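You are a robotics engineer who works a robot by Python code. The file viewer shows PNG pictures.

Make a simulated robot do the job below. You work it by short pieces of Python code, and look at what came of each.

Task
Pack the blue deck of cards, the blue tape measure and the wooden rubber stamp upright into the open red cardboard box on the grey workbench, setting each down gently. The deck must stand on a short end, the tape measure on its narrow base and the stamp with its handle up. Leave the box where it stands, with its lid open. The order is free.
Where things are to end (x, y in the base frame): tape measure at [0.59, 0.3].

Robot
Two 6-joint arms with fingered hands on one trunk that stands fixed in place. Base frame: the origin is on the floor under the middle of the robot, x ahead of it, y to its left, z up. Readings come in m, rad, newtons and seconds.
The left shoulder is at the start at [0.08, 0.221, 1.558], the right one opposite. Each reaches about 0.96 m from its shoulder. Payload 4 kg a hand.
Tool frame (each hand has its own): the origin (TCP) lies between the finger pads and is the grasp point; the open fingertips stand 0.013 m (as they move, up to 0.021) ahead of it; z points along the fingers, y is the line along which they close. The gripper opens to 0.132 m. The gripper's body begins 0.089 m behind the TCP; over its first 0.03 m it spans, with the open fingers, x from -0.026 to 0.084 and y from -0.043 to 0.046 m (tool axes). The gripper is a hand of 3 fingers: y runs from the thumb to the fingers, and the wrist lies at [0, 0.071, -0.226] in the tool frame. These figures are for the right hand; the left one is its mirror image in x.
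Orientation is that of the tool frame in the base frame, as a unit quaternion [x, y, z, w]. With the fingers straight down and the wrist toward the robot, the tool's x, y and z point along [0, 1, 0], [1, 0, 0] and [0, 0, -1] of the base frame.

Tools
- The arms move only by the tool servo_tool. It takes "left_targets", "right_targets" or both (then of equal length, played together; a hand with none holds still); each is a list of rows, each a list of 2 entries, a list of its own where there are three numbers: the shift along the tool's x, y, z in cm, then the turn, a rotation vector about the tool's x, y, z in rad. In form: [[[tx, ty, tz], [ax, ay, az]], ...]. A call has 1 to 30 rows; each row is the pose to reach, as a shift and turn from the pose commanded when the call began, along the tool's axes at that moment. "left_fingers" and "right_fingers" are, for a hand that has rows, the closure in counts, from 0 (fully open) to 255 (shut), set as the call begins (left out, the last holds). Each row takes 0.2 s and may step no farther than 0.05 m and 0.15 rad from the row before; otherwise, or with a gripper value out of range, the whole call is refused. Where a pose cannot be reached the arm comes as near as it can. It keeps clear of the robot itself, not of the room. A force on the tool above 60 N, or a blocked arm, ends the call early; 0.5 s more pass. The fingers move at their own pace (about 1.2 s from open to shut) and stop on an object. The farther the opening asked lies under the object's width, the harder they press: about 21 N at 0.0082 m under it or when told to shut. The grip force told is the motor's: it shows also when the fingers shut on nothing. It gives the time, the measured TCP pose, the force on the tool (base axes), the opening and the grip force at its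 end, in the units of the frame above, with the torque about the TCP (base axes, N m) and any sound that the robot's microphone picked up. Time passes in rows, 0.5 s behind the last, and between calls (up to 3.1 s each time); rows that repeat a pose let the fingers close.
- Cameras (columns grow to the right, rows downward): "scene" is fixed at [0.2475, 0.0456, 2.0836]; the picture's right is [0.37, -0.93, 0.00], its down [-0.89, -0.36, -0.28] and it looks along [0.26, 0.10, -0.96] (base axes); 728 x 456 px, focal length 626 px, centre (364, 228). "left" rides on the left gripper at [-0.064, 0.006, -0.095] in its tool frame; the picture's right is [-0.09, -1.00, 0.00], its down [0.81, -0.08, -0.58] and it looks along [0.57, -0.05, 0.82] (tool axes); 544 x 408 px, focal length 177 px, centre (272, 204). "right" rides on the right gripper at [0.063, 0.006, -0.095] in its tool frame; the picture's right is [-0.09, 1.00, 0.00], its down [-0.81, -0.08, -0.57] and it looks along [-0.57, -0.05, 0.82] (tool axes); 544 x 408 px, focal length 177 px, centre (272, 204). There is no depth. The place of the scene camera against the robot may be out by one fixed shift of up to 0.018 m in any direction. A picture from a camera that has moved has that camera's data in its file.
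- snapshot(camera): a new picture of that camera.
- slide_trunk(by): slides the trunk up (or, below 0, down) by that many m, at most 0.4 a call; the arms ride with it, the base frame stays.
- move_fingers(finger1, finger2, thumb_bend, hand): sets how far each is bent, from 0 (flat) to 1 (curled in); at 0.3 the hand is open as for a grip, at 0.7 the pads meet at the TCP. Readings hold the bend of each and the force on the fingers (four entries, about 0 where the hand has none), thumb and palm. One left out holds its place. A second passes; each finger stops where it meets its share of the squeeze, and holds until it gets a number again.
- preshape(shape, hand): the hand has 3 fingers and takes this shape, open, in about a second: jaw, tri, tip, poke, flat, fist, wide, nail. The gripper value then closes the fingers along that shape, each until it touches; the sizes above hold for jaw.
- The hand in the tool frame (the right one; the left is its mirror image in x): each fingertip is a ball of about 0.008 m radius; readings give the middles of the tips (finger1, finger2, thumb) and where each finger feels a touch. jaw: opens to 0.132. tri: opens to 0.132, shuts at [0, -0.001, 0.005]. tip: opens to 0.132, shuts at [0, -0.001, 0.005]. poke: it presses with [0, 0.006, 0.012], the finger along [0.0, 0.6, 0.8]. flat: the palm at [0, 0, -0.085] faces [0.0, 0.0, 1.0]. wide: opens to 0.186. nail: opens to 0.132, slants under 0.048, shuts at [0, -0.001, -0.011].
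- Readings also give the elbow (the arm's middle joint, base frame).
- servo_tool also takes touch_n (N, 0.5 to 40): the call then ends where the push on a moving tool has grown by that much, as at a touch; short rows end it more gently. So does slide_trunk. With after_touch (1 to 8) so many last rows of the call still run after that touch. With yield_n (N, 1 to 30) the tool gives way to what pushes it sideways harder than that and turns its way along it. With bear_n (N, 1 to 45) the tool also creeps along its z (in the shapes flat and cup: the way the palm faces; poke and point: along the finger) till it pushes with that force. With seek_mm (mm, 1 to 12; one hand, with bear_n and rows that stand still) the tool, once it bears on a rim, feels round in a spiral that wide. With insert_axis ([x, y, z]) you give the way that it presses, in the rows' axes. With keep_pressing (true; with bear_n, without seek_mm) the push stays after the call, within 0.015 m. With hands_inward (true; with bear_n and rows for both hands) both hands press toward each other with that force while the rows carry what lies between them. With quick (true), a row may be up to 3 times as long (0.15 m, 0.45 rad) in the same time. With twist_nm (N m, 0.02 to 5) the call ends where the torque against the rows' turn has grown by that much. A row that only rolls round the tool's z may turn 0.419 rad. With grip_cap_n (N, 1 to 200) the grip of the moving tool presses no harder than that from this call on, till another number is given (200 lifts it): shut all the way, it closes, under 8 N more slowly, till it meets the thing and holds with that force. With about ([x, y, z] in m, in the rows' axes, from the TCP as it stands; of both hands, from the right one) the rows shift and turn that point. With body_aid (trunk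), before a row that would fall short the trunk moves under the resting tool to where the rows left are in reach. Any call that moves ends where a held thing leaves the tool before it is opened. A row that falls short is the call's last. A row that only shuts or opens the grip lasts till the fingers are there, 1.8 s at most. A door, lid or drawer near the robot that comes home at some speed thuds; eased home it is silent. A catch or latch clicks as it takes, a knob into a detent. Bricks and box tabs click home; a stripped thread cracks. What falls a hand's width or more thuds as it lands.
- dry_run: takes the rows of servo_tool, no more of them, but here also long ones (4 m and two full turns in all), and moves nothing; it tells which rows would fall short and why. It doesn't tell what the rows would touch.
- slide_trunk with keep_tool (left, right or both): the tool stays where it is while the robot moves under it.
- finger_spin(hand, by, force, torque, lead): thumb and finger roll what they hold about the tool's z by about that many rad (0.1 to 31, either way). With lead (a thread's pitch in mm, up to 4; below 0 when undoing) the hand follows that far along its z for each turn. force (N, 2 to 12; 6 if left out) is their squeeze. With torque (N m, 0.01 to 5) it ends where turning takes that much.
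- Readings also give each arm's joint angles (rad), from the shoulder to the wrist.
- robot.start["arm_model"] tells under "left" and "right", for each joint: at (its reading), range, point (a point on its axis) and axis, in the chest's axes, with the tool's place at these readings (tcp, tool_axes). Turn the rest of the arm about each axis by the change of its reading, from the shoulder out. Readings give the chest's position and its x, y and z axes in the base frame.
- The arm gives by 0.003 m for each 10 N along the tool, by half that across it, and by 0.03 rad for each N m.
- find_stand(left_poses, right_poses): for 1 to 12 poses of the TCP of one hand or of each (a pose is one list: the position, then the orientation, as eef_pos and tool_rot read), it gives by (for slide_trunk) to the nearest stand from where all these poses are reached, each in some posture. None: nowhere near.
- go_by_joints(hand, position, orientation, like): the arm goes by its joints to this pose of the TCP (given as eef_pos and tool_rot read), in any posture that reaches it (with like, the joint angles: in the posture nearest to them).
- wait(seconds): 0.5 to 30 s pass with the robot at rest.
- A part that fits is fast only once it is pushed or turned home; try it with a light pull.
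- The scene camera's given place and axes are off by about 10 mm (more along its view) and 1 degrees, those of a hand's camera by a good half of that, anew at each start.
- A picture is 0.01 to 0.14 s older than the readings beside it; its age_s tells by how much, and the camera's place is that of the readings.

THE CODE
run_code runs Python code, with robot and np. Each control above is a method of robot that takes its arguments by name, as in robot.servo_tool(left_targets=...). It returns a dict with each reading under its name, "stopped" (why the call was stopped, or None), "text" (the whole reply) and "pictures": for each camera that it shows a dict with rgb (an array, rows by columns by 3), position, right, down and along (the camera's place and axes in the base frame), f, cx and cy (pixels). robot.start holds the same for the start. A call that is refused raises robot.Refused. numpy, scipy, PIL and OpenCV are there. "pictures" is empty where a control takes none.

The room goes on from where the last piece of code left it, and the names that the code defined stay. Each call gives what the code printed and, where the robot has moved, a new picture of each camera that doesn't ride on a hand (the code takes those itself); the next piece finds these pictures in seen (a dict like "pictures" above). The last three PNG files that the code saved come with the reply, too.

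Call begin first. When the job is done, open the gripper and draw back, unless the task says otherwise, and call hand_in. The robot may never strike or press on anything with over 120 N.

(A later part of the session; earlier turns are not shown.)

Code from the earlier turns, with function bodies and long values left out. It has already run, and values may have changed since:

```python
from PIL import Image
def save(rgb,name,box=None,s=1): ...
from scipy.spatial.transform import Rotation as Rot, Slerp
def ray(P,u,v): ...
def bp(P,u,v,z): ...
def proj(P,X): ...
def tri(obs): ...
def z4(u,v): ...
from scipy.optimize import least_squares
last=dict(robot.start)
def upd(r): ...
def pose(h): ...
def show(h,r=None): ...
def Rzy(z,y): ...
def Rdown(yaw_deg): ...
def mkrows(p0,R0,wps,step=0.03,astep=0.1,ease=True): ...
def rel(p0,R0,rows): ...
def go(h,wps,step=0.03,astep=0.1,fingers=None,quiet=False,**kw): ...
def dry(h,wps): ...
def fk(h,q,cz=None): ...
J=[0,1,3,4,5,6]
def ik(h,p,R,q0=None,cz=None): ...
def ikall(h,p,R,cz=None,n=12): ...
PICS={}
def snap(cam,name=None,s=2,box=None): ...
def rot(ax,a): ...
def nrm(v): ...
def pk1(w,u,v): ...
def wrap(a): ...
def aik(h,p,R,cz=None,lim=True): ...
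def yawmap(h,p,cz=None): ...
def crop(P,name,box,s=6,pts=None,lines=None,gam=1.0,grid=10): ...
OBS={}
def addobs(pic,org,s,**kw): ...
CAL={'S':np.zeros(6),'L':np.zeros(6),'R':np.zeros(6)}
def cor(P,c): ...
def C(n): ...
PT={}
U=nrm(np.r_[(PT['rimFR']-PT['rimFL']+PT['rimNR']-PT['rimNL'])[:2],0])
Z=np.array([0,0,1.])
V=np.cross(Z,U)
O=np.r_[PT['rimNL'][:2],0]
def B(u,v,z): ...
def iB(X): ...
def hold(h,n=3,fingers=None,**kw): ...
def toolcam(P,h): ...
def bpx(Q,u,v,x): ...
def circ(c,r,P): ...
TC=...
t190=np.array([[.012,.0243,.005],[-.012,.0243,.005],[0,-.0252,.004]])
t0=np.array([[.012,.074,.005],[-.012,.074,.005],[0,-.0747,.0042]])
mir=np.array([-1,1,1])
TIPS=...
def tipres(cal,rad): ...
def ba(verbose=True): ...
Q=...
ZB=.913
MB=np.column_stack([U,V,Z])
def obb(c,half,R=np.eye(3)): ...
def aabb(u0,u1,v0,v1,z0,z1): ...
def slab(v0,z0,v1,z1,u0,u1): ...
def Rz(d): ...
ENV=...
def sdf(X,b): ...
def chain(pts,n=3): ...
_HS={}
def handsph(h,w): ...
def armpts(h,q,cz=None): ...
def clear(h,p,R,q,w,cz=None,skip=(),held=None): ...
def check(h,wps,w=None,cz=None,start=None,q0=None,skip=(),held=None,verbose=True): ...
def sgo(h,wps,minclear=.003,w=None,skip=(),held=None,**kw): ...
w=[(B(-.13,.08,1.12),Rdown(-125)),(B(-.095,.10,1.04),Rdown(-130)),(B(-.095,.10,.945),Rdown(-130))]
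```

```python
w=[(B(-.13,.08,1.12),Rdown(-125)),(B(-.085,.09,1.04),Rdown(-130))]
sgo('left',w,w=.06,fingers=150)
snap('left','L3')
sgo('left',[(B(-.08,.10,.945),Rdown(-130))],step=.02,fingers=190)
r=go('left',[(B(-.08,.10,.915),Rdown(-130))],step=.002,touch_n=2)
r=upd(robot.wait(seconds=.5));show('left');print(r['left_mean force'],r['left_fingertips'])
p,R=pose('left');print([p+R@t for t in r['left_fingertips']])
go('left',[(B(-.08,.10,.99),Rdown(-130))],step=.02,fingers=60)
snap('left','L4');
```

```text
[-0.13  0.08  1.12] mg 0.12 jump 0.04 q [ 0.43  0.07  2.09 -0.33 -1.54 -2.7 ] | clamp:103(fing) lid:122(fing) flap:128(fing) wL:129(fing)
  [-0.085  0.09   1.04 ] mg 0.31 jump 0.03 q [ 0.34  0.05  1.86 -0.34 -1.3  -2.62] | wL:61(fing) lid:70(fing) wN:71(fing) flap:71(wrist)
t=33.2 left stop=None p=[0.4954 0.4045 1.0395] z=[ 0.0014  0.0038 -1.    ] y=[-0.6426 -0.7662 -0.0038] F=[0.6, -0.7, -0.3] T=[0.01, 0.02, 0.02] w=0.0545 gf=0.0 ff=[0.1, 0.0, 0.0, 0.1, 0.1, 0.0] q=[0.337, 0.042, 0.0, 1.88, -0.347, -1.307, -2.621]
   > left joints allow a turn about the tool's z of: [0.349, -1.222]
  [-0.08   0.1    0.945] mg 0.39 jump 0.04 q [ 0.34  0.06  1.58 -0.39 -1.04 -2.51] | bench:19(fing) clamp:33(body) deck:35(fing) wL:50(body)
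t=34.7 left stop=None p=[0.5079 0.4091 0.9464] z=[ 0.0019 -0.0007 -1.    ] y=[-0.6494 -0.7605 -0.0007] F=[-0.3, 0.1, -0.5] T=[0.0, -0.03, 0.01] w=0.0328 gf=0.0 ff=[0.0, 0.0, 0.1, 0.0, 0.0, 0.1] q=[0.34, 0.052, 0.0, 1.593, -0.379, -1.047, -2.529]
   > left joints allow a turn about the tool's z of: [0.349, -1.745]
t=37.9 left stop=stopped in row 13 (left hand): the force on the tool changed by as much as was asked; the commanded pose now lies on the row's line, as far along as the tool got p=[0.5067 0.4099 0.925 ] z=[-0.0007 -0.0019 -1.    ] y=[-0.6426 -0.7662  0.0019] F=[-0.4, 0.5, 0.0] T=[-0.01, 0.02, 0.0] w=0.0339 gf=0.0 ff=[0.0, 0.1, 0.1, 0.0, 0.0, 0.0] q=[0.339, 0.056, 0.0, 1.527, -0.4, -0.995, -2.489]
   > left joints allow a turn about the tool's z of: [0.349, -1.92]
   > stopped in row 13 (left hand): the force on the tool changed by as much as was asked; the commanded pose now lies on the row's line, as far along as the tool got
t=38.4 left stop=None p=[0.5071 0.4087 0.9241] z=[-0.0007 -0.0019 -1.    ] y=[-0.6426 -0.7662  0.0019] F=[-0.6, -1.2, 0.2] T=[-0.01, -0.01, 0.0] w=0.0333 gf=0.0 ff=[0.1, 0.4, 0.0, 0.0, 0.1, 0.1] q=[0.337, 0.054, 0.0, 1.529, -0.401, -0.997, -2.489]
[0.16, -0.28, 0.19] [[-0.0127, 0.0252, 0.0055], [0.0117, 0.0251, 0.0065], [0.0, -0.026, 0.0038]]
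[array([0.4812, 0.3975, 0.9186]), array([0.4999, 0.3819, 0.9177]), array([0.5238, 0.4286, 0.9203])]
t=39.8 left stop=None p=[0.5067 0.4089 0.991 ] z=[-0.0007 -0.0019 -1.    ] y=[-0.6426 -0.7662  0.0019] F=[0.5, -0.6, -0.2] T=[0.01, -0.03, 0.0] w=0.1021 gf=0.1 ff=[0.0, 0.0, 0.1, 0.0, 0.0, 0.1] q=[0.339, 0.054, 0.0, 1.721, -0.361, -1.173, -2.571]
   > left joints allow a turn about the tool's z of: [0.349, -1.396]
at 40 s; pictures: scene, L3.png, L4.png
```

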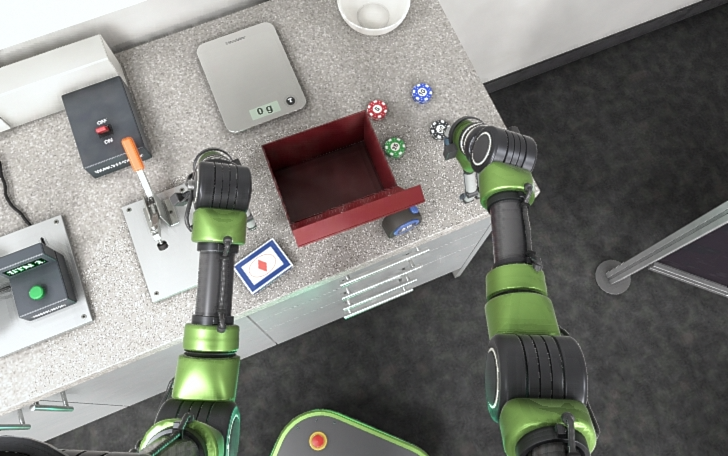

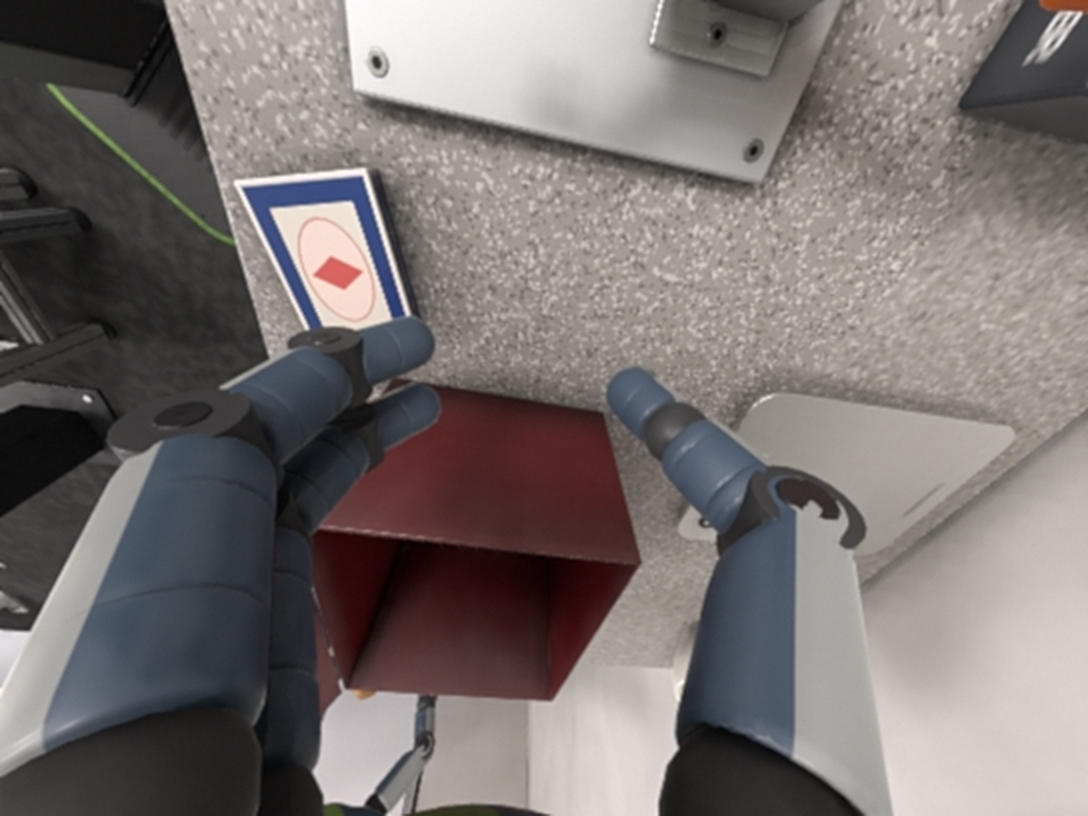

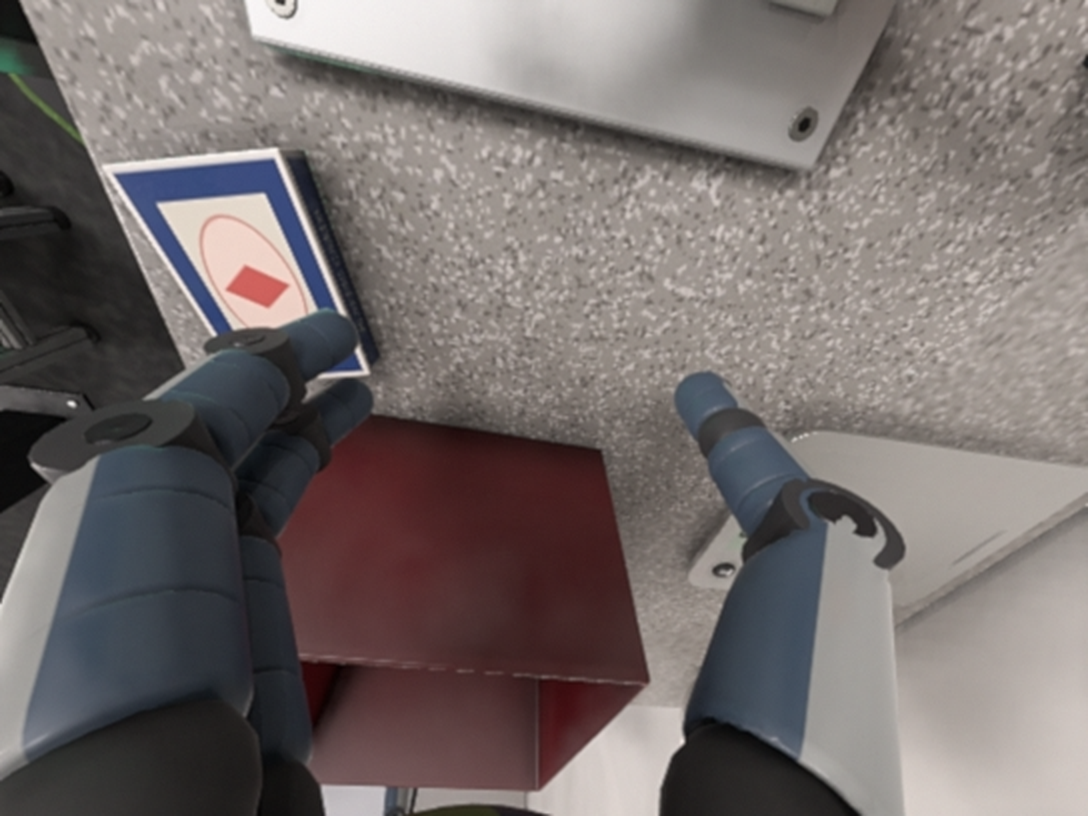

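```python
addobs('L3',(0,0),2,s3=(378,61),s2=(753,150),dD=(234,181),dA=(366,168),dia=(338,273),baseFL=(604,412),rimFL=(641,564),rimFR=(553,700),rimNR=(345,688),dAb=(380,170))
addobs('L4',(0,0),2,s2=(804,124),dD=(103,165),dA=(279,148),dB=(370,374),dia=(258,287),baseFL=(602,449),rimFL=(650,682),rimFR=(538,792),dAb=(305,151),dBb=(380,357))
ba();ZB=.911
print(iB(bp(C('L4'),*OBS['dBb']['L4'],ZB)))
for a,b in(('dA','dB'),('dD','dC'),('dA','dD'),('dB','dC')):d=iB(PT[b])-iB(PT[a]);print(a,b,np.linalg.norm(d),np.degrees(np.arctan2(d[1],d[0])))
ENV['bench']=aabb(-1.5,.485,-.083,.6,.6,ZB)
def Rb(yaw,tu=0,tv=0):
    # yaw in box frame (tool y from +u), wrist leaning toward +u by tu, +v by tv
    a=np.radians(yaw);R=Rzy(-Z,np.cos(a)*U+np.sin(a)*V)
    return Rot.from_rotvec(np.radians(tu)*V-np.radians(tv)*U).as_matrix()@R
def test(h,p,R,w,cz=None,skip=(),held=None):
    s=aik(h,p,R,cz,lim=False)
    if not s:return 'out'
    q,mg=[x for x in s if x[0][5]<0][0]
    top=sorted(clear(h,p,R,q,w,cz,skip,held).items(),key=lambda x:x[1][0])[:4]
    return f'mg {mg:.2f} q {np.round(q[J],2)} | '+' '.join(f'{k}:{v[0]*1000:.0f}({v[1]})' for k,v in top)
for cz in(1.585,1.54):
  print('cz',cz)
  for u,v,z,yaw,tu,tv in[(.056,.082,.96,90,0,0),(.08,.08,1.02,90,0,0),(.1,.08,1.06,100,0,0),(.1,.08,1.11,100,0,0),(.1,.08,1.11,100,-10,-5),(.1,.08,1.11,130,0,0),(.1,.08,1.14,150,0,0),(.16,.08,.98,90,0,0),(.16,.08,1.06,90,0,0),(.16,.08,1.14,90,0,0),(.16,.08,1.14,90,-10,0),(.13,.115,.98,180,0,0),(.13,.115,1.14,180,0,0),(.13,.045,.98,180,0,0),(.13,.045,.98,150,0,0)]:
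    print((u,v,z,yaw,tu,tv),test('left',B(u,v,z),Rb(yaw,tu,tv),.045,cz))
```

```text
S [-0.0154  0.0026  0.0131  0.008   0.0119 -0.0113]
L [0.0069 0.0029 0.0039 0.0017 0.0021 0.0055]
R [-0.0056  0.0024 -0.0025  0.0028  0.0109  0.0015]
rad [0.0073 0.0082] [ 0.4 -1.   0.3  0.3  0.1  0.  -0.3 -0.1 -0.2 -0.   0.   0.5  0.  -0.2
  0.1  0.2 -0.2  0.1 -0.3  0.1  0.1  0.2  0.7 -0.3]
dA [0.4046 0.3731 0.9266] [-0.1257  0.0015  0.9266] {'S0': 0.2, 'L2': 0.8, 'L1': 1.0, 'R1': 1.8, 'L3': 0.0, 'L4': 0.2}
dB [0.4843 0.3266 0.9285] [-0.0368  0.0264  0.9285] {'S0': 0.5, 'L2': 0.7, 'L1': 0.3, 'L4': 0.1}
dC [0.4512 0.2698 0.9281] [-0.0191 -0.0369  0.9281] {'S0': 0.7, 'L2': 0.7, 'R1': 0.2, 'R3': 0.4}
dD [0.3714 0.3164 0.9278] [-0.1081 -0.0618  0.9278] {'S0': 0.7, 'L2': 0.4, 'L1': 0.3, 'R1': 1.7, 'R3': 1.2, 'R4': 1.0, 'L3': 0.2, 'L4': 0.3}
dia [0.428  0.3218 0.9289] [-0.0725 -0.0174  0.9289] {'S0': 0.3, 'L2': 0.4, 'L1': 0.5, 'R1': 0.3, 'R2': 0.5, 'R3': 0.4, 'R4': 0.2, 'L3': 0.3, 'L4': 0.2}
s1 [0.4308 0.6053 0.9222] [-0.2742  0.182   0.9222] {'S0': 0.6, 'L2': 0.6, 'L1': 0.1}
s2 [0.5059 0.5305 0.9247] [-0.1682  0.1838  0.9247] {'S0': 0.2, 'L2': 0.6, 'L1': 0.5, 'L3': 0.2, 'L4': 0.3}
s3 [0.3819 0.4067 0.9237] [-0.1657  0.0086  0.9237] {'S0': 0.1, 'L2': 1.0, 'L1': 0.4, 'L3': 0.4}
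s4 [0.3073 0.4807 0.9237] [-0.2707  0.0065  0.9237] {'S0': 0.7, 'L2': 0.6, 'L1': 0.3}
rimFL [0.6101 0.3913 1.037 ] [0.0043 0.1618 1.037 ] {'S0': 0.6, 'L2': 0.7, 'L1': 0.4, 'L3': 0.4, 'L4': 1.2}
rimFR [0.7443 0.2478 1.0374] [0.2007 0.1583 1.0374] {'S0': 0.5, 'L2': 0.9, 'L1': 1.1, 'L3': 0.3, 'L4': 0.9}
rimNL [0.4952 0.2839 1.0381] [0.0014 0.0046 1.0381] {'S0': 0.7, 'L2': 0.2, 'R2': 0.5}
rimNR [0.6296 0.1394 1.0371] [0.1987 0.0005 1.0371] {'S0': 0.9, 'L2': 1.1, 'R1': 1.1, 'R2': 0.1, 'R4': 0.1, 'L3': 0.2}
foldL [0.4322 0.2279 1.1804] [-0.0022 -0.0797  1.1804] {'S0': 0.4, 'L2': 0.3}
tipL [0.4491 0.2435 1.1918] [-0.0016 -0.0567  1.1918] {'S0': 0.0, 'L2': 0.0}
tipR [0.5882 0.0965 1.1924] [ 0.2007 -0.0591  1.1924] {'S0': 0.4, 'L2': 0.4}
lever [0.5372 0.639  1.0014] [-0.2244  0.2817  1.0014] {'S0': 1.3, 'L2': 1.2, 'L1': 1.4}
baseNL [0.496  0.2829 0.9136] [0.0027 0.0044 0.9136] {'L2': 0.2, 'L1': 0.2}
baseFL [0.6079 0.3925 0.9139] [0.0019 0.161  0.9139] {'L2': 0.4, 'L1': 0.8, 'L3': 0.1, 'L4': 0.3}
cb [0.8839 0.1752 0.9246] [0.35   0.208  0.9246] {'R1': 0.6, 'R2': 1.0, 'S0': 0.1, 'R3': 0.6, 'R4': 0.2}
ck [0.8213 0.112  0.9234] [0.3518 0.1191 0.9234] {'R1': 0.4, 'R2': 0.4, 'S0': 0.2, 'R3': 0.3, 'R4': 0.5}
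cr [0.8138 0.2463 0.9239] [0.2502 0.2071 0.9239] {'R1': 0.3, 'R2': 0.6, 'S0': 0.2, 'R3': 0.1, 'R4': 0.3}
knob [ 0.7537 -0.0263  0.9707] [ 0.404  -0.0257  0.9707] {'R1': 0.4, 'R2': 0.2, 'S0': 0.2}
stNR [ 0.741  -0.0582  0.922 ] [ 0.4182 -0.057   0.922 ] {'R1': 1.6, 'R2': 0.3, 'S0': 1.0}
stNL [ 0.7202 -0.0372  0.9252] [ 0.3886 -0.0573  0.9252] {'R1': 1.3, 'R2': 0.7, 'S0': 0.6, 'R4': 0.2}
stFR [ 0.7846 -0.0165  0.926 ] [0.4185 0.0033 0.926 ] {'R1': 0.4, 'R2': 1.3, 'R3': 0.5, 'R4': 0.9}
lock [0.6241 0.098  0.9729] [ 0.2247 -0.0323  0.9729] {'R1': 0.2, 'R2': 0.7, 'S0': 0.4, 'R3': 0.4, 'R4': 0.2}
hook [0.6347 0.0891 0.9236] [ 0.2384 -0.0309  0.9236] {'R1': 0.3, 'R2': 0.3, 'R3': 0.4, 'R4': 0.6}
cg [0.7499 0.1822 0.9237] [0.2517 0.1167 0.9237] {'R2': 0.1, 'S0': 0.1}
stFL [0.7646 0.0047 0.9285] [0.3893 0.0037 0.9285] {'R2': 1.0, 'S0': 0.3, 'R3': 0.5, 'R4': 0.7}
baseNR [0.6322 0.1364 0.9148] [0.2027 0.0003 0.9148] {'R2': 0.5, 'R3': 0.2, 'R4': 0.3}
dAb [0.4063 0.3741 0.9136] [-0.1252  0.0034  0.9136] {'L3': 0.2, 'L4': 0.1}
[-0.0371  0.0249  0.911 ]
dA dB 0.09233816033264461 15.663811956735358
dD dC 0.09242707393682262 15.615401341458206
dA dD 0.06571718229449924 -74.44141141812271
dB dC 0.06578596124889136 -74.34821032101989
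cz 1.585
(0.056, 0.082, 0.96, 90, 0, 0) mg 0.07 q [ 0.22  0.62  0.71  0.37 -1.93  0.57] | wF:12(fing) wN:15(fing) wL:26(fing) lid:26(fing)
(0.08, 0.08, 1.02, 90, 0, 0) mg -0.09 q [ 0.19  0.6   0.93  0.42 -2.1   0.69] | wN:20(fing) wF:21(fing) lid:22(fing) flap:50(arm)
(0.1, 0.08, 1.06, 100, 0, 0) mg -0.11 q [ 0.18  0.6   1.05  0.55 -2.12  0.95] | wF:37(fing) lid:38(fing) wN:39(fing) flap:61(arm)
(0.1, 0.08, 1.11, 100, 0, 0) mg -0.23 q [ 0.18  0.61  1.18  0.6  -2.24  1.04] | lid:64(fing) wF:73(fing) wN:74(fing) flap:75(arm)
(0.1, 0.08, 1.11, 100, -10, -5) mg -0.16 q [ 0.22  0.49  1.37  0.66 -2.17  0.96] | lid:61(fing) wN:73(fing) flap:73(arm) wF:74(fing)
(0.1, 0.08, 1.11, 130, 0, 0) mg 0.02 q [ 0.21  0.51  1.34  0.73 -1.99  1.52] | lid:72(fing) flap:73(arm) wF:73(fing) wN:78(fing)
(0.1, 0.08, 1.14, 150, 0, 0) mg 0.15 q [ 0.22  0.47  1.51  0.73 -1.86  1.86] | flap:83(arm) lid:92(arm) wF:102(fing) wN:107(fing)
(0.16, 0.08, 0.98, 90, 0, 0) out
(0.16, 0.08, 1.06, 90, 0, 0) mg -0.02 q [ 0.08  0.79  0.71  0.47 -2.03  0.78] | wR:24(fing) lid:38(fing) wN:38(fing) wF:38(fing)
(0.16, 0.08, 1.14, 90, 0, 0) mg -0.24 q [ 0.08  0.77  0.98  0.55 -2.25  0.93] | flap:74(fing) lid:78(fing) wR:93(fing) wN:100(fing)
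(0.16, 0.08, 1.14, 90, -10, 0) mg -0.21 q [ 0.13  0.68  1.13  0.66 -2.22  0.87] | flap:74(fing) lid:78(fing) wR:95(fing) wF:98(fing)
(0.13, 0.115, 0.98, 180, 0, 0) mg 0.86 q [ 0.18  0.47  1.03  0.63 -1.15  2.  ] | wR:5(fing) flap:17(arm) wF:17(fing) lid:37(arm)
(0.13, 0.115, 1.14, 180, 0, 0) mg 0.48 q [ 0.18  0.49  1.46  0.57 -1.53  2.26] | flap:79(arm) lid:88(arm) wF:94(fing) wR:96(fing)
(0.13, 0.045, 0.98, 180, 0, 0) mg 0.83 q [ 0.1   0.29  1.3   0.58 -1.18  2.12] | flap:-18(arm) lid:2(arm) wR:5(fing) wN:17(fing)
(0.13, 0.045, 0.98, 150, 0, 0) mg 0.53 q [ 0.13  0.39  1.15  0.7  -1.47  1.64] | flap:-3(arm) wN:4(fing) lid:8(fing) wR:12(fing)
cz 1.54
(0.056, 0.082, 0.96, 90, 0, 0) mg -0.09 q [ 0.22  0.57  0.94  0.4  -2.1   0.64] | wF:12(fing) wN:15(fing) flap:21(arm) wL:26(fing)
(0.08, 0.08, 1.02, 90, 0, 0) mg -0.22 q [ 0.19  0.59  1.08  0.46 -2.23  0.76] | wN:20(fing) wF:21(fing) lid:22(fing) flap:25(arm)
(0.1, 0.08, 1.06, 100, 0, 0) mg -0.22 q [ 0.18  0.61  1.17  0.6  -2.22  1.03] | flap:34(arm) wF:37(fing) lid:38(fing) wN:39(fing)
(0.1, 0.08, 1.11, 100, 0, 0) mg -0.32 q [ 0.18  0.63  1.27  0.66 -2.33  1.13] | flap:49(arm) lid:59(arm) wF:73(fing) wN:74(fing)
(0.1, 0.08, 1.11, 100, -10, -5) mg -0.25 q [ 0.22  0.52  1.46  0.72 -2.26  1.05] | flap:52(arm) lid:61(fing) wN:73(fing) wF:74(fing)
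(0.1, 0.08, 1.11, 130, 0, 0) mg -0.06 q [ 0.21  0.54  1.42  0.77 -2.07  1.61] | flap:51(arm) lid:61(arm) wF:73(fing) wN:78(fing)
(0.1, 0.08, 1.14, 150, 0, 0) mg 0.07 q [ 0.22  0.51  1.58  0.76 -1.94  1.94] | flap:61(arm) lid:68(arm) wF:102(fing) wN:107(fing)
(0.16, 0.08, 0.98, 90, 0, 0) mg 0.13 q [ 0.08  0.85  0.48  0.44 -1.88  0.7 ] | wN:13(fing) wR:14(fing) wF:14(fing) lid:17(fing)
(0.16, 0.08, 1.06, 90, 0, 0) mg -0.15 q [ 0.08  0.77  0.88  0.51 -2.16  0.87] | wR:24(fing) lid:38(fing) wN:38(fing) wF:38(fing)
(0.16, 0.08, 1.14, 90, 0, 0) mg -0.33 q [ 0.08  0.79  1.07  0.61 -2.34  1.01] | flap:63(arm) lid:66(arm) wR:93(fing) wN:100(fing)
(0.16, 0.08, 1.14, 90, -10, 0) mg -0.30 q [ 0.13  0.71  1.21  0.72 -2.3   0.97] | flap:56(arm) lid:61(arm) wR:95(fing) wF:98(fing)
(0.13, 0.115, 0.98, 180, 0, 0) mg 0.74 q [ 0.18  0.46  1.18  0.6  -1.26  2.08] | flap:4(arm) wR:5(fing) wF:17(fing) lid:20(arm)
(0.13, 0.115, 1.14, 180, 0, 0) mg 0.39 q [ 0.18  0.53  1.53  0.57 -1.62  2.32] | flap:55(arm) lid:63(arm) wF:94(fing) wR:96(fing)
(0.13, 0.045, 0.98, 180, 0, 0) mg 0.72 q [ 0.1   0.29  1.44  0.55 -1.29  2.2 ] | flap:-27(arm) lid:-10(arm) wR:5(fing) wN:17(fing)
(0.13, 0.045, 0.98, 150, 0, 0) mg 0.43 q [ 0.13  0.38  1.29  0.69 -1.58  1.73] | flap:-14(arm) lid:1(arm) wN:4(fing) wR:12(fing)
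at 40 s; pictures: none, as the robot has not moved
```

```python
ENV.update(wL=aabb(.0015,.004,.002,.161,ZB,1.038),wR=aabb(.198,.202,.001,.159,ZB,1.038),wN=aabb(.002,.201,.0005,.004,ZB,1.038),wF=aabb(.002,.201,.1575,.161,ZB,1.038))
def Rl(yaw,lean=0,tv=0):
    # box yaw of tool y; wrist leans toward the tool's +x by lean (deg); then toward +v by tv
    return Rot.from_rotvec(-np.radians(tv)*U).as_matrix()@Rb(yaw)@rot([0,1,0],-np.radians(lean))
print(iB(O+Rl(180,40)[:,2]))
for cz in(1.585,1.5):
  print('cz',cz)
  for n,u,v,z,yaw,le,w,sk in[('tape',.2,-.039,.942,190,30,.1,['tape']),('tape',.2,-.039,.942,190,40,.1,['tape']),('tape',.2,-.039,.942,190,50,.1,['tape']),('tapeout',.2,-.15,1.0,190,40,.07,['tape']),('tapeout',.05,-.15,1.0,160,40,.07,['tape']),('tapeout',-.08,-.12,1.0,150,40,.07,['tape']),('stage',-.08,.09,.942,140,40,.1,[]),('stage',-.08,.09,.942,120,40,.1,[]),('stage',-.08,.09,.942,100,40,.1,[]),('regrasp',-.08,.09,.955,190,0,.06,[]),('regrasp',-.08,.09,.955,210,0,.06,[]),('regrasp',-.08,.09,.955,170,0,.06,[]),
    ('stamp',.404,-.026,.975,180,20,.06,['stamp']),('stamp',.404,-.026,.975,180,30,.06,['stamp']),('stamp',.404,-.026,.975,200,30,.06,['stamp']),('stamp',.404,-.026,.975,160,30,.06,['stamp']),('splace',.165,.078,.977,90,20,.045,[]),('splace',.165,.078,.977,90,30,.045,[]),('splace',.165,.078,1.12,90,30,.045,[]),('splace',.165,.078,.977,105,30,.045,[]),
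    ('deck',-.072,-.018,.925,105.6,0,.09,['deck']),('deck',-.072,-.018,.925,285.6,0,.09,['deck'])]:
    print(n,(yaw,le),test('left',B(u,v,z),Rl(yaw,le),w,cz,sk))
```

```text
[ 0.      0.6428 -0.766 ]
cz 1.585
tape (190, 30) mg 0.10 q [-0.38  0.15  1.29 -0.36 -0.65  2.9 ] | lid:-4(body) bench:13(fing) wN:23(body) wR:24(body)
tape (190, 40) mg -0.14 q [-0.46  0.15  1.22 -0.72 -0.61 -3.14] | bench:11(fing) lid:14(body) wN:29(fing) wR:41(body)
tape (190, 50) mg 0.13 q [-0.52  0.17  1.11 -1.09 -0.62 -2.87] | bench:11(fing) wN:30(fing) lid:33(body) wR:52(fing)
tapeout (190, 40) mg -0.05 q [-0.72  0.05  1.52 -0.76 -0.93 -3.05] | lid:81(body) flap:82(body) bench:94(fing) wN:138(fing)
tapeout (160, 40) mg 0.57 q [-0.4  -0.5   1.99  0.16 -0.55  2.03] | lid:70(body) flap:73(body) bench:89(fing) deck:110(fing)
tapeout (150, 40) mg 0.49 q [ 0.56 -0.66  2.07  0.96 -1.2   0.72] | deck:66(fing) bench:72(fing) lid:85(body) flap:88(body)
stage (140, 40) mg 0.53 q [ 0.73 -0.02  1.42  0.95 -1.48  0.51] | bench:11(fing) plate:15(fing) deck:19(fing) clamp:26(wrist)
stage (120, 40) mg 0.25 q [ 0.77  0.13  1.24  0.87 -1.76  0.26] | clamp:4(wrist) bench:11(fing) deck:12(fing) plate:24(fing)
stage (100, 40) mg 0.06 q [ 0.76  0.31  1.    0.71 -1.95 -0.03] | clamp:-6(wrist) deck:10(fing) bench:11(fing) plate:38(fing)
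regrasp (190, 0) mg 0.68 q [ 0.55  0.12  1.45  0.66 -1.33  1.88] | wL:16(fing) bench:31(fing) plate:35(fing) clamp:48(fing)
regrasp (210, 0) mg 0.78 q [ 0.52  0.06  1.52  0.54 -1.12  2.22] | wL:22(fing) bench:31(fing) plate:36(fing) wF:41(fing)
regrasp (170, 0) mg 0.47 q [ 0.56  0.19  1.37  0.7  -1.54  1.58] | wL:16(fing) wF:27(body) bench:31(fing) plate:35(fing)
stamp (180, 20) out
stamp (180, 30) out
stamp (200, 30) out
stamp (160, 30) mg 0.35 q [-0.4   0.77  0.38  0.47 -0.36  1.82] | flap:22(arm) lid:22(arm) bench:46(fing) tape:96(fing)
splace (90, 20) mg 0.27 q [ 0.17  0.69  0.6   0.63 -1.74  0.43] | wN:10(fing) wR:12(fing) wF:17(fing) lid:18(fing)
splace (90, 30) mg 0.28 q [ 0.23  0.62  0.68  0.73 -1.73  0.3 ] | wN:10(fing) wR:12(fing) wF:17(fing) lid:20(fing)
splace (90, 30) mg -0.06 q [ 0.23  0.54  1.24  0.85 -2.07  0.66] | lid:65(fing) flap:71(arm) wR:75(fing) wF:79(fing)
splace (105, 30) mg 0.39 q [ 0.22  0.46  0.94  0.82 -1.62  0.57] | wN:6(fing) lid:13(fing) wR:15(fing) flap:18(arm)
deck (105.6, 0) mg -0.03 q [ 0.4   0.11  1.38  0.45 -2.04  0.73] | wL:-9(body) wN:-8(body) lid:-6(body) bench:1(fing)
deck (285.6, 0) mg 0.89 q [ 0.13 -0.17  1.68 -0.6  -1.12 -2.07] | lid:-4(wrist) flap:1(wrist) bench:1(fing) wL:37(wrist)
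cz 1.5
tape (190, 30) mg 0.22 q [-0.38  0.12  1.57 -0.28 -0.89  2.79] | lid:-4(body) bench:13(fing) wN:23(body) wR:24(body)
tape (190, 40) mg 0.09 q [-0.46  0.11  1.53 -0.54 -0.82  2.91] | bench:11(fing) lid:14(body) wN:29(fing) wR:41(body)
tape (190, 50) mg -0.06 q [-0.52  0.1   1.45 -0.82 -0.78  3.06] | bench:11(fing) wN:30(fing) lid:33(body) wR:52(fing)
tapeout (190, 40) mg -0.05 q [-0.72  0.05  1.76 -0.66 -1.12  3.05] | lid:81(body) flap:82(body) bench:94(fing) wN:138(fing)
tapeout (160, 40) mg 0.32 q [-0.4  -0.52  2.25  0.11 -0.79  2.09] | lid:70(body) flap:73(body) bench:89(fing) deck:110(fing)
tapeout (150, 40) mg 0.23 q [ 0.56 -0.7   2.34  0.9  -1.33  0.91] | deck:66(fing) bench:72(fing) lid:85(body) flap:88(body)
stage (140, 40) mg 0.38 q [ 0.73 -0.05  1.71  0.95 -1.63  0.72] | bench:11(fing) plate:15(fing) deck:19(fing) clamp:26(wrist)
stage (120, 40) mg 0.08 q [ 0.77  0.09  1.54  0.92 -1.93  0.47] | clamp:4(wrist) bench:11(fing) deck:12(fing) plate:24(fing)
stage (100, 40) mg -0.15 q [ 0.76  0.25  1.34  0.81 -2.15  0.19] | clamp:-6(wrist) deck:10(fing) bench:11(fing) plate:38(fing)
regrasp (190, 0) mg 0.48 q [ 0.55  0.12  1.7   0.64 -1.52  2.03] | wL:16(fing) bench:31(fing) plate:35(fing) clamp:48(fing)
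regrasp (210, 0) mg 0.65 q [ 0.52  0.07  1.76  0.49 -1.33  2.35] | wL:22(fing) bench:31(fing) plate:36(fing) wF:41(fing)
regrasp (170, 0) mg 0.28 q [ 0.56  0.19  1.62  0.71 -1.73  1.74] | wL:16(fing) wF:27(body) bench:31(fing) plate:35(fing)
stamp (180, 20) mg 0.38 q [-0.41  0.74  0.75  0.   -0.73  2.63] | flap:26(arm) lid:26(arm) bench:47(fing) tape:104(fing)
stamp (180, 30) mg 0.26 q [-0.47  0.7   0.79 -0.25 -0.67  2.74] | bench:46(fing) lid:49(arm) flap:49(arm) tape:103(fing)
stamp (200, 30) out
stamp (160, 30) mg 0.91 q [-0.4   0.61  0.95  0.24 -0.73  2.09] | lid:14(arm) flap:14(arm) bench:46(fing) tape:96(fing)
splace (90, 20) mg 0.01 q [ 0.17  0.6   1.01  0.69 -2.    0.64] | flap:-3(arm) wN:10(fing) lid:12(arm) wR:12(fing)
splace (90, 30) mg 0.05 q [ 0.23  0.54  1.07  0.79 -1.96  0.53] | wN:10(fing) wR:12(fing) flap:15(arm) wF:17(fing)
splace (90, 30) mg -0.20 q [ 0.23  0.59  1.4   0.96 -2.21  0.87] | flap:32(arm) lid:43(arm) wR:75(fing) wF:79(fing)
splace (105, 30) mg 0.20 q [ 0.22  0.42  1.25  0.85 -1.81  0.77] | wN:6(fing) lid:13(fing) wR:15(fing) flap:15(arm)
deck (105.6, 0) mg -0.25 q [ 0.4   0.09  1.65  0.52 -2.26  0.87] | wL:-9(body) wN:-8(body) lid:-6(body) bench:1(fing)
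deck (285.6, 0) mg 0.63 q [ 0.13 -0.18  1.94 -0.55 -1.33 -2.21] | lid:-4(wrist) flap:1(wrist) bench:1(fing) wL:37(wrist)
at 40 s; pictures: none, as the robot has not moved
```

```python
w=[(B(.33,-.04,1.05),Rb(272)),(B(.33,-.14,1.04),Rb(280,0,-20)),(B(.22,-.17,.96),Rb(285,0,-50))]
c=check('right',w,w=.13)
if c['ok'] and c['clear']>.015:
    go('right',w[:1]);go('right',w[1:],fingers=0)
    P=snap('right','R5')
    print(proj(C('R5'),B(.2,-.039,.945)))
```

```text
[ 0.33 -0.04  1.05] mg 0.41 jump 0.08 q [-0.32  0.62  1.07  0.35 -1.07  2.59] | stamp:46(fing) chips:66(fing) flap:67(wrist) lid:70(wrist)
  [ 0.33 -0.14  1.04] mg 0.44 jump 0.07 q [-0.14  0.19  1.59  0.77 -1.03  2.16] | stamp:79(fing) flap:79(wrist) lid:80(wrist) tape:103(fing)
  [ 0.22 -0.17  0.96] mg 0.88 jump 0.11 q [-0.21 -0.14  1.44  1.84 -0.76  0.99] | tape:61(fing) lid:90(fing) stamp:98(fing) bench:99(fing)
t=41.6 right stop=None p=[0.6909 0.0168 1.048 ] z=[ 0.0034  0.003  -1.    ] y=[-0.6971 -0.7169 -0.0045] F=[0.3, 0.1, -0.2] T=[0.03, 0.0, 0.04] w=0.0799 gf=0.2 ff=[0.0, 0.1, 0.1, 0.1, 0.0, 0.1] q=[-0.323, 0.602, 0.0, 1.094, 0.344, -1.075, 2.594]
   > right joints allow a turn about the tool's z of: [0.175, -1.222]
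t=44.0 right stop=None p=[0.5236 0.0032 0.9596] z=[ 0.5431  0.5322 -0.6495] y=[-0.2716 -0.6205 -0.7356] F=[0.1, -0.3, -0.7] T=[-0.02, -0.01, -0.01] w=0.1319 gf=0.0 ff=[0.0, 0.0, 0.0, 0.0, 0.0, 0.0] q=[-0.195, -0.138, 0.0, 1.442, 1.822, -0.773, 1.011]
   > right joints allow a turn about the tool's z of: [0.698, -5.061]
[209.6455 154.3868]
at 44 s; pictures: scene, R5.png
```

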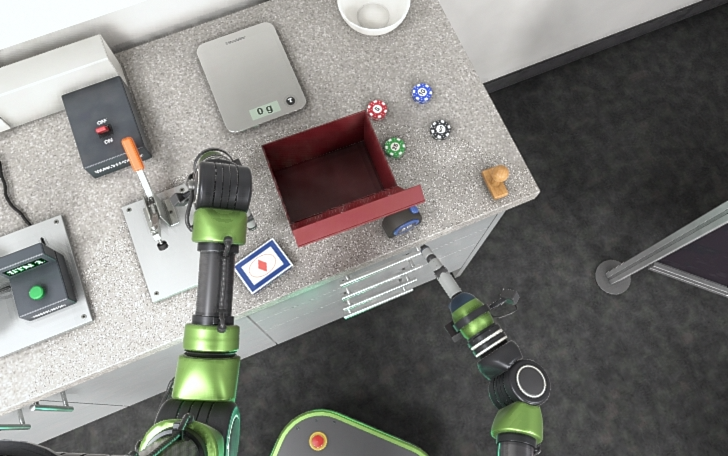

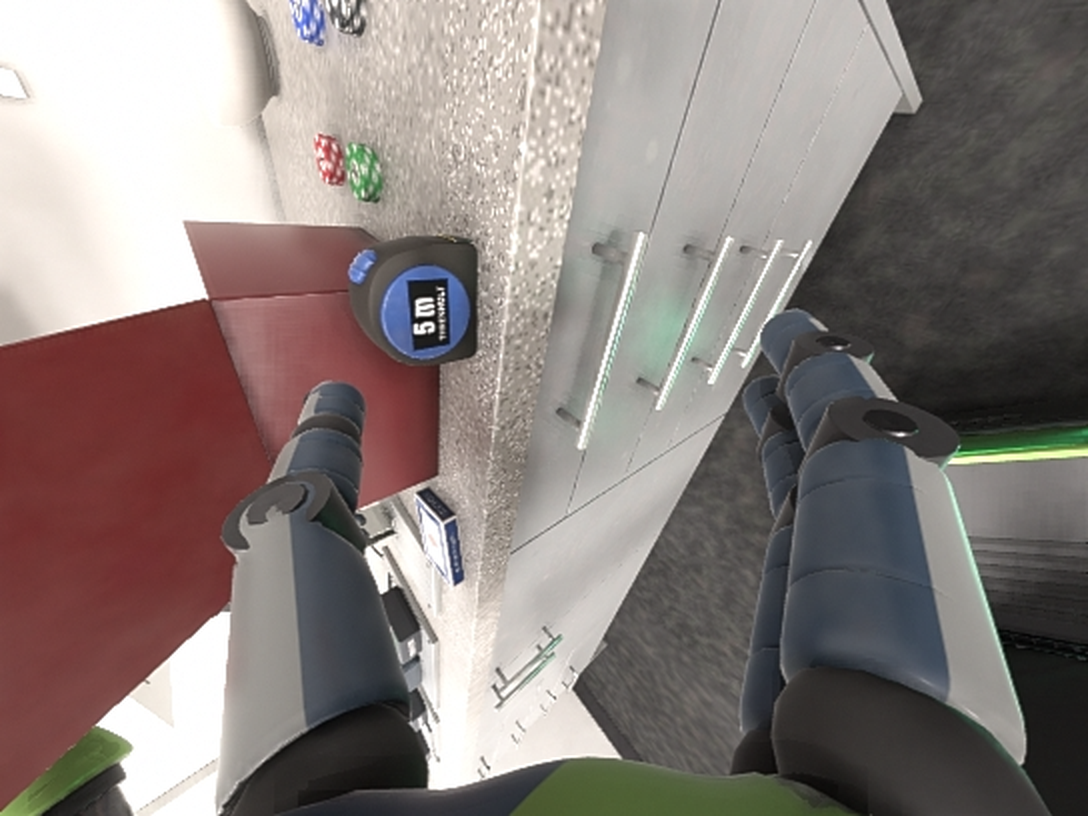

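```python
def tapemodel(u,v,yaw,L=.068,H=.068,T=.031,z0=None):
    z0=ZB if z0 is None else z0
    r=L/2;prof=[(-r+.004,0),(r-.004,0),(r,.004)]+[(r*np.cos(t),H-r+r*np.sin(t)) for t in np.linspace(0,np.pi,13)]+[(-r,.004),(-r+.004,0)]
    a=np.radians(yaw);e=np.cos(a)*U+np.sin(a)*V;n=np.cross(Z,e);c=B(u,v,z0);ls=[]
    for s in(-1,1):
        P_=[c+e*x+Z*z+n*s*T/2 for x,z in prof];ls+=list(zip(P_[:-1],P_[1:]))
    return ls
def montage(names,out):
    ims=[Image.open(n+'.png') for n in names];W=sum(i.width for i in ims);H=max(i.height for i in ims)
    M=Image.new('RGB',(W,H));x=0
    for i in ims:M.paste(i,(x,0));x+=i.width
    M.save(out+'.png')
    import os
    for n in names:os.remove(n+'.png')
def around(pn,name,X,half,s,**kw):
    P=C(pn) if isinstance(pn,str) else pn;u,v=proj(P,X).astype(int);crop(P,name,(u-half,v-half,u+half,v+half),s,**kw)
def showtape(u,v,yaw,pics,**kw):
    ls=tapemodel(u,v,yaw,**kw);X=B(u,v,ZB+.033);ns=[]
    for i,(pn,half,s) in enumerate(pics): around(pn,f't{i}',X,half,s,lines=ls,gam=.7);ns.append(f't{i}')
    montage(ns[:2],'a')
    if ns[2:]:montage(ns[2:],'b')
print(tri([(C('R5'),428/2,313/2),(C('S0'),360+268/6,75+922/6)]),iB(tri([(C('R5'),428/2,313/2),(C('S0'),360+268/6,75+922/6)])[0]))
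showtape(.202,-.037,10,[('R5',50,7),('R3',50,7),('R1',35,10),('S0',35,10)])
```

```text
(array([0.5933, 0.1018, 0.9447]), [array([0.9, 1.6]), array([ 0.6, -0.8])]) [ 0.2004 -0.0517  0.9447]
at 44 s; pictures: a.png, b.png
```

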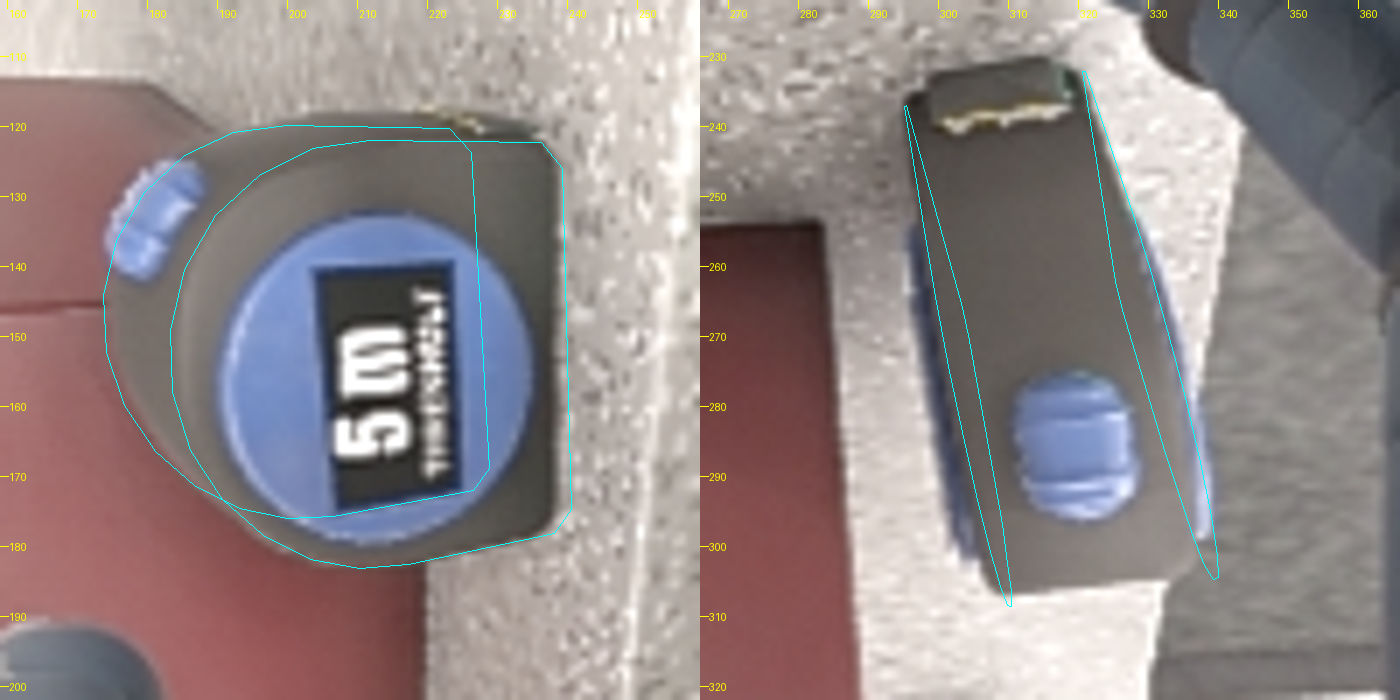

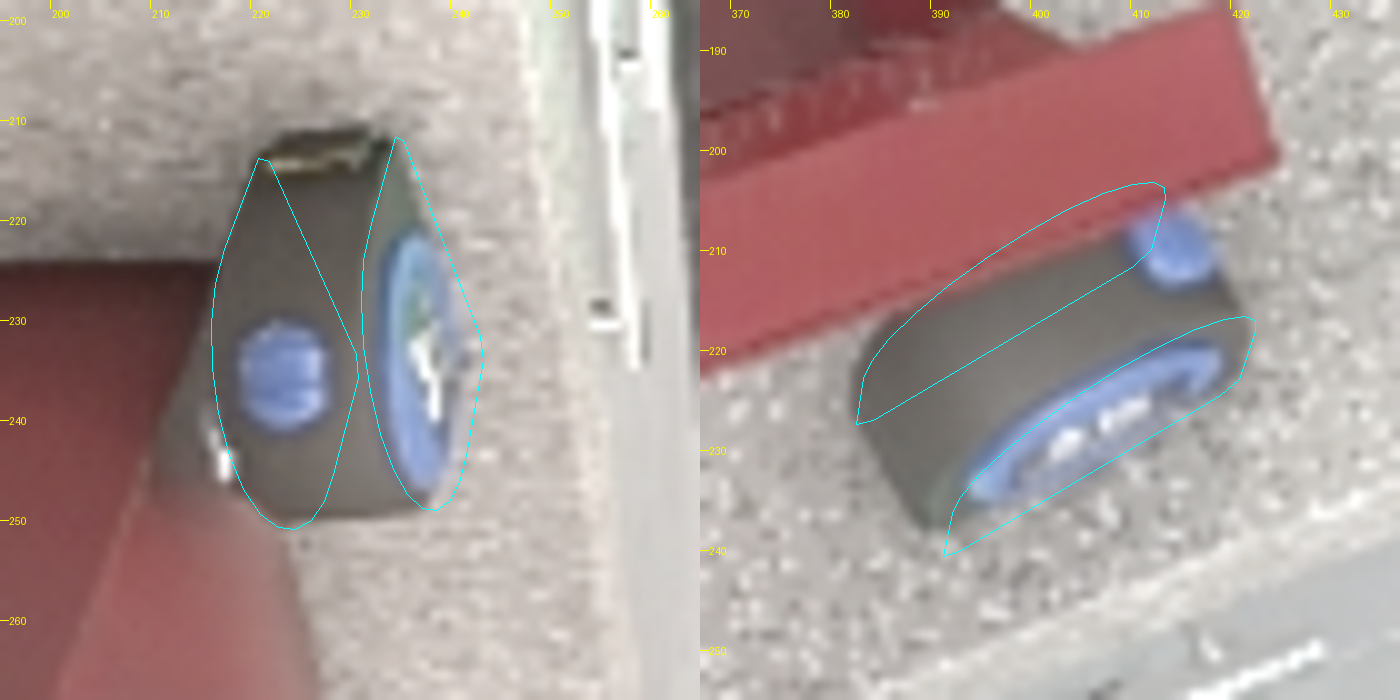

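```python
TAPE=dict(u=.2025,v=-.0352,yaw=8.5)
ENV['tape']=obb((TAPE['u'],TAPE['v'],ZB+.034),(.035,.017,.034),Rz(TAPE['yaw']))
ENV['station']=aabb(-.85,-.385,-.01,.3,ZB,1.01);ENV['wall']=aabb(-1.5,.6,.5,.7,.6,2.)
w=[(B(.33,-.17,1.03),Rb(282,0,-25)),(B(.47,-.13,1.14),Rb(275))]
sgo('right',w,minclear=.02)
def jpath(h,qs,dq=.12):
    q=np.array(last[h+'_joint angles']);out=[]
    for qn in qs:
        qn=np.array(qn,float)
        if len(qn)==6:qn=np.insert(qn,2,0)
        n=int(np.ceil(np.abs(qn-q).max()/dq))
        out+=[fk(h,q+(qn-q)*i/n)[:2] for i in range(1,n+1)];q=qn
    return out
q1=aik('left',B(-.14,.08,1.12),Rb(276));print(q1)
for q in([.75,.25,2.1,0,-1.6,-2.6],[.75,.25,2.1,0,-1.6,0],[.75,.25,2.1,0,-1.6,1.5]):
    p,R,pts=fk('left',np.insert(q,2,0));print(iB(p),MB.T@R[:,2],iB(pts[5]),sorted([(round(v[0],3),k) for k,v in clear('left',p,R,np.insert(q,2,0),.1).items()])[:3])
```

```text
[ 0.33 -0.17  1.03] mg 0.93 jump 0.10 q [-0.07  0.1   1.63  0.92 -1.02  1.99] | tape:68(fing) lid:101(fing) stamp:101(fing) bench:101(fing)
  [ 0.47 -0.13  1.14] mg 0.60 jump 0.04 q [-0.04  0.68  1.23  0.5  -1.41  2.37] | stamp:92(fing) tape:119(fing) lid:132(fing) flap:140(fing)
t=47.0 right stop=None p=[ 0.7236 -0.1457  1.1421] z=[ 0.004   0.0049 -1.    ] y=[-0.6527 -0.7576 -0.0063] F=[1.0, -0.8, 1.0] T=[0.03, 0.02, -0.01] w=0.1319 gf=0.1 ff=[0.0, 0.0, 0.0, 0.1, 0.1, 0.0] q=[-0.033, 0.658, 0.0, 1.272, 0.501, -1.424, 2.37]
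   > right joints allow a turn about the tool's z of: [0.524, -1.571]
[(array([ 0.4676,  0.0548,  0.    ,  2.1037, -0.2567, -1.5044, -2.8047]), np.float64(0.19726883977646725))]
[-0.1845  0.1525  1.2067] [ 0.3325  0.1131 -0.9363] [-0.2329  0.0616  1.4194] [(np.float64(0.173), 'clamp'), (np.float64(0.2), 'flap'), (np.float64(0.2), 'lid')]
[-0.2288  0.2768  1.3218] [ 0.0193  0.9924 -0.1218] [-0.2329  0.0616  1.4194] [(np.float64(0.2), 'flap'), (np.float64(0.2), 'lid'), (np.float64(0.203), 'wall')]
[-0.3207  0.2169  1.2643] [-0.6309  0.5681 -0.5284] [-0.2329  0.0616  1.4194] [(np.float64(0.2), 'flap'), (np.float64(0.2), 'lid'), (np.float64(0.207), 'clamp')]
at 47 s; pictures: scene
```

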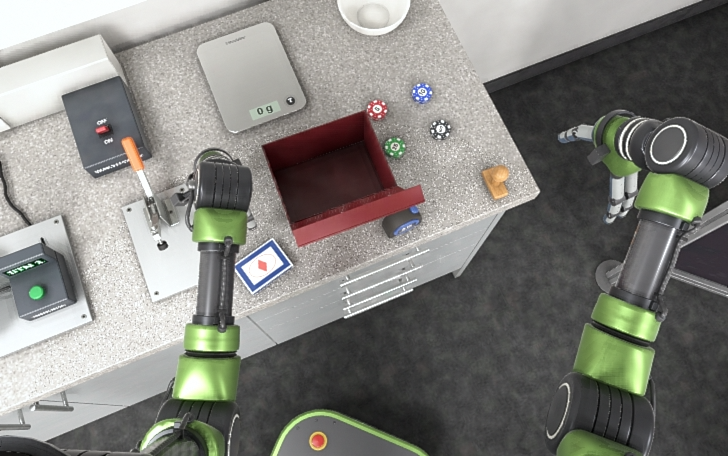

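```python
ENV['wall']=aabb(-1.5,.6,.42,.7,.6,2.)
def jgo(h,qs,minclear=.04,w=None,**kw):
    rows=jpath(h,qs);c=check(h,rows,w=w,verbose=False);print('jpath',len(rows),c['ok'],c['clear'],c['q'])
    assert c['ok'] and c['clear']>minclear
    return go(h,rows,step=.045,astep=.14,**kw)
sgo('left',[(B(-.09,.09,1.06),Rb(276)),(B(-.14,.09,1.13),Rb(280))],minclear=.02)
qe=[s for s,m in aik('left',B(-.15,.05,1.11),Rb(205)) if s[5]<0][0];print(qe)
jgo('left',[[.72,.2,2.1,-.1,-1.65,-2.2],[.72,.15,2.1,.2,-1.7,.3],qe]);
```

```text
[-0.09  0.09  1.06] mg 0.35 jump 0.03 q [ 0.35  0.06  1.91 -0.33 -1.35 -2.65] | wL:53(fing) flap:58(wrist) deck:61(fing) wN:63(fing)
  [-0.14  0.09  1.13] mg 0.25 jump 0.02 q [ 0.46  0.1   2.09 -0.3  -1.54 -2.75] | wL:74(fing) lid:79(fing) wN:80(fing) clamp:92(fing)
t=48.8 left stop=None p=[0.4603 0.4447 1.13  ] z=[ 0.0057 -0.0019 -1.    ] y=[-0.5878 -0.809  -0.0019] F=[1.0, -0.1, 0.4] T=[0.01, 0.01, 0.04] w=0.1021 gf=0.1 ff=[0.0, 0.0, 0.0, 0.1, 0.0, 0.0] q=[0.461, 0.089, 0.0, 2.101, -0.298, -1.543, -2.751]
   > left joints allow a turn about the tool's z of: [0.175, -0.873]
[ 0.6935  0.0295  0.      2.1008  0.6022 -1.7108  2.3002]
jpath 43 True 0.08244645623917227 [ 0.6931  0.0298  0.      2.1006  0.6021 -1.7107  2.3005]
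t=59.3 left stop=None p=[0.4213 0.423  1.1097] z=[ 0.  0. -1.] y=[-0.934   0.3573  0.    ] F=[0.5, -0.2, 0.8] T=[-0.02, 0.02, 0.01] w=0.1021 gf=0.1 ff=[0.1, 0.0, 0.1, 0.0, 0.0, 0.1] q=[0.696, 0.023, 0.0, 2.117, 0.606, -1.717, 2.302]
   > left joints allow a turn about the tool's z of: [0.524, -0.698]
at 59 s; pictures: scene
```

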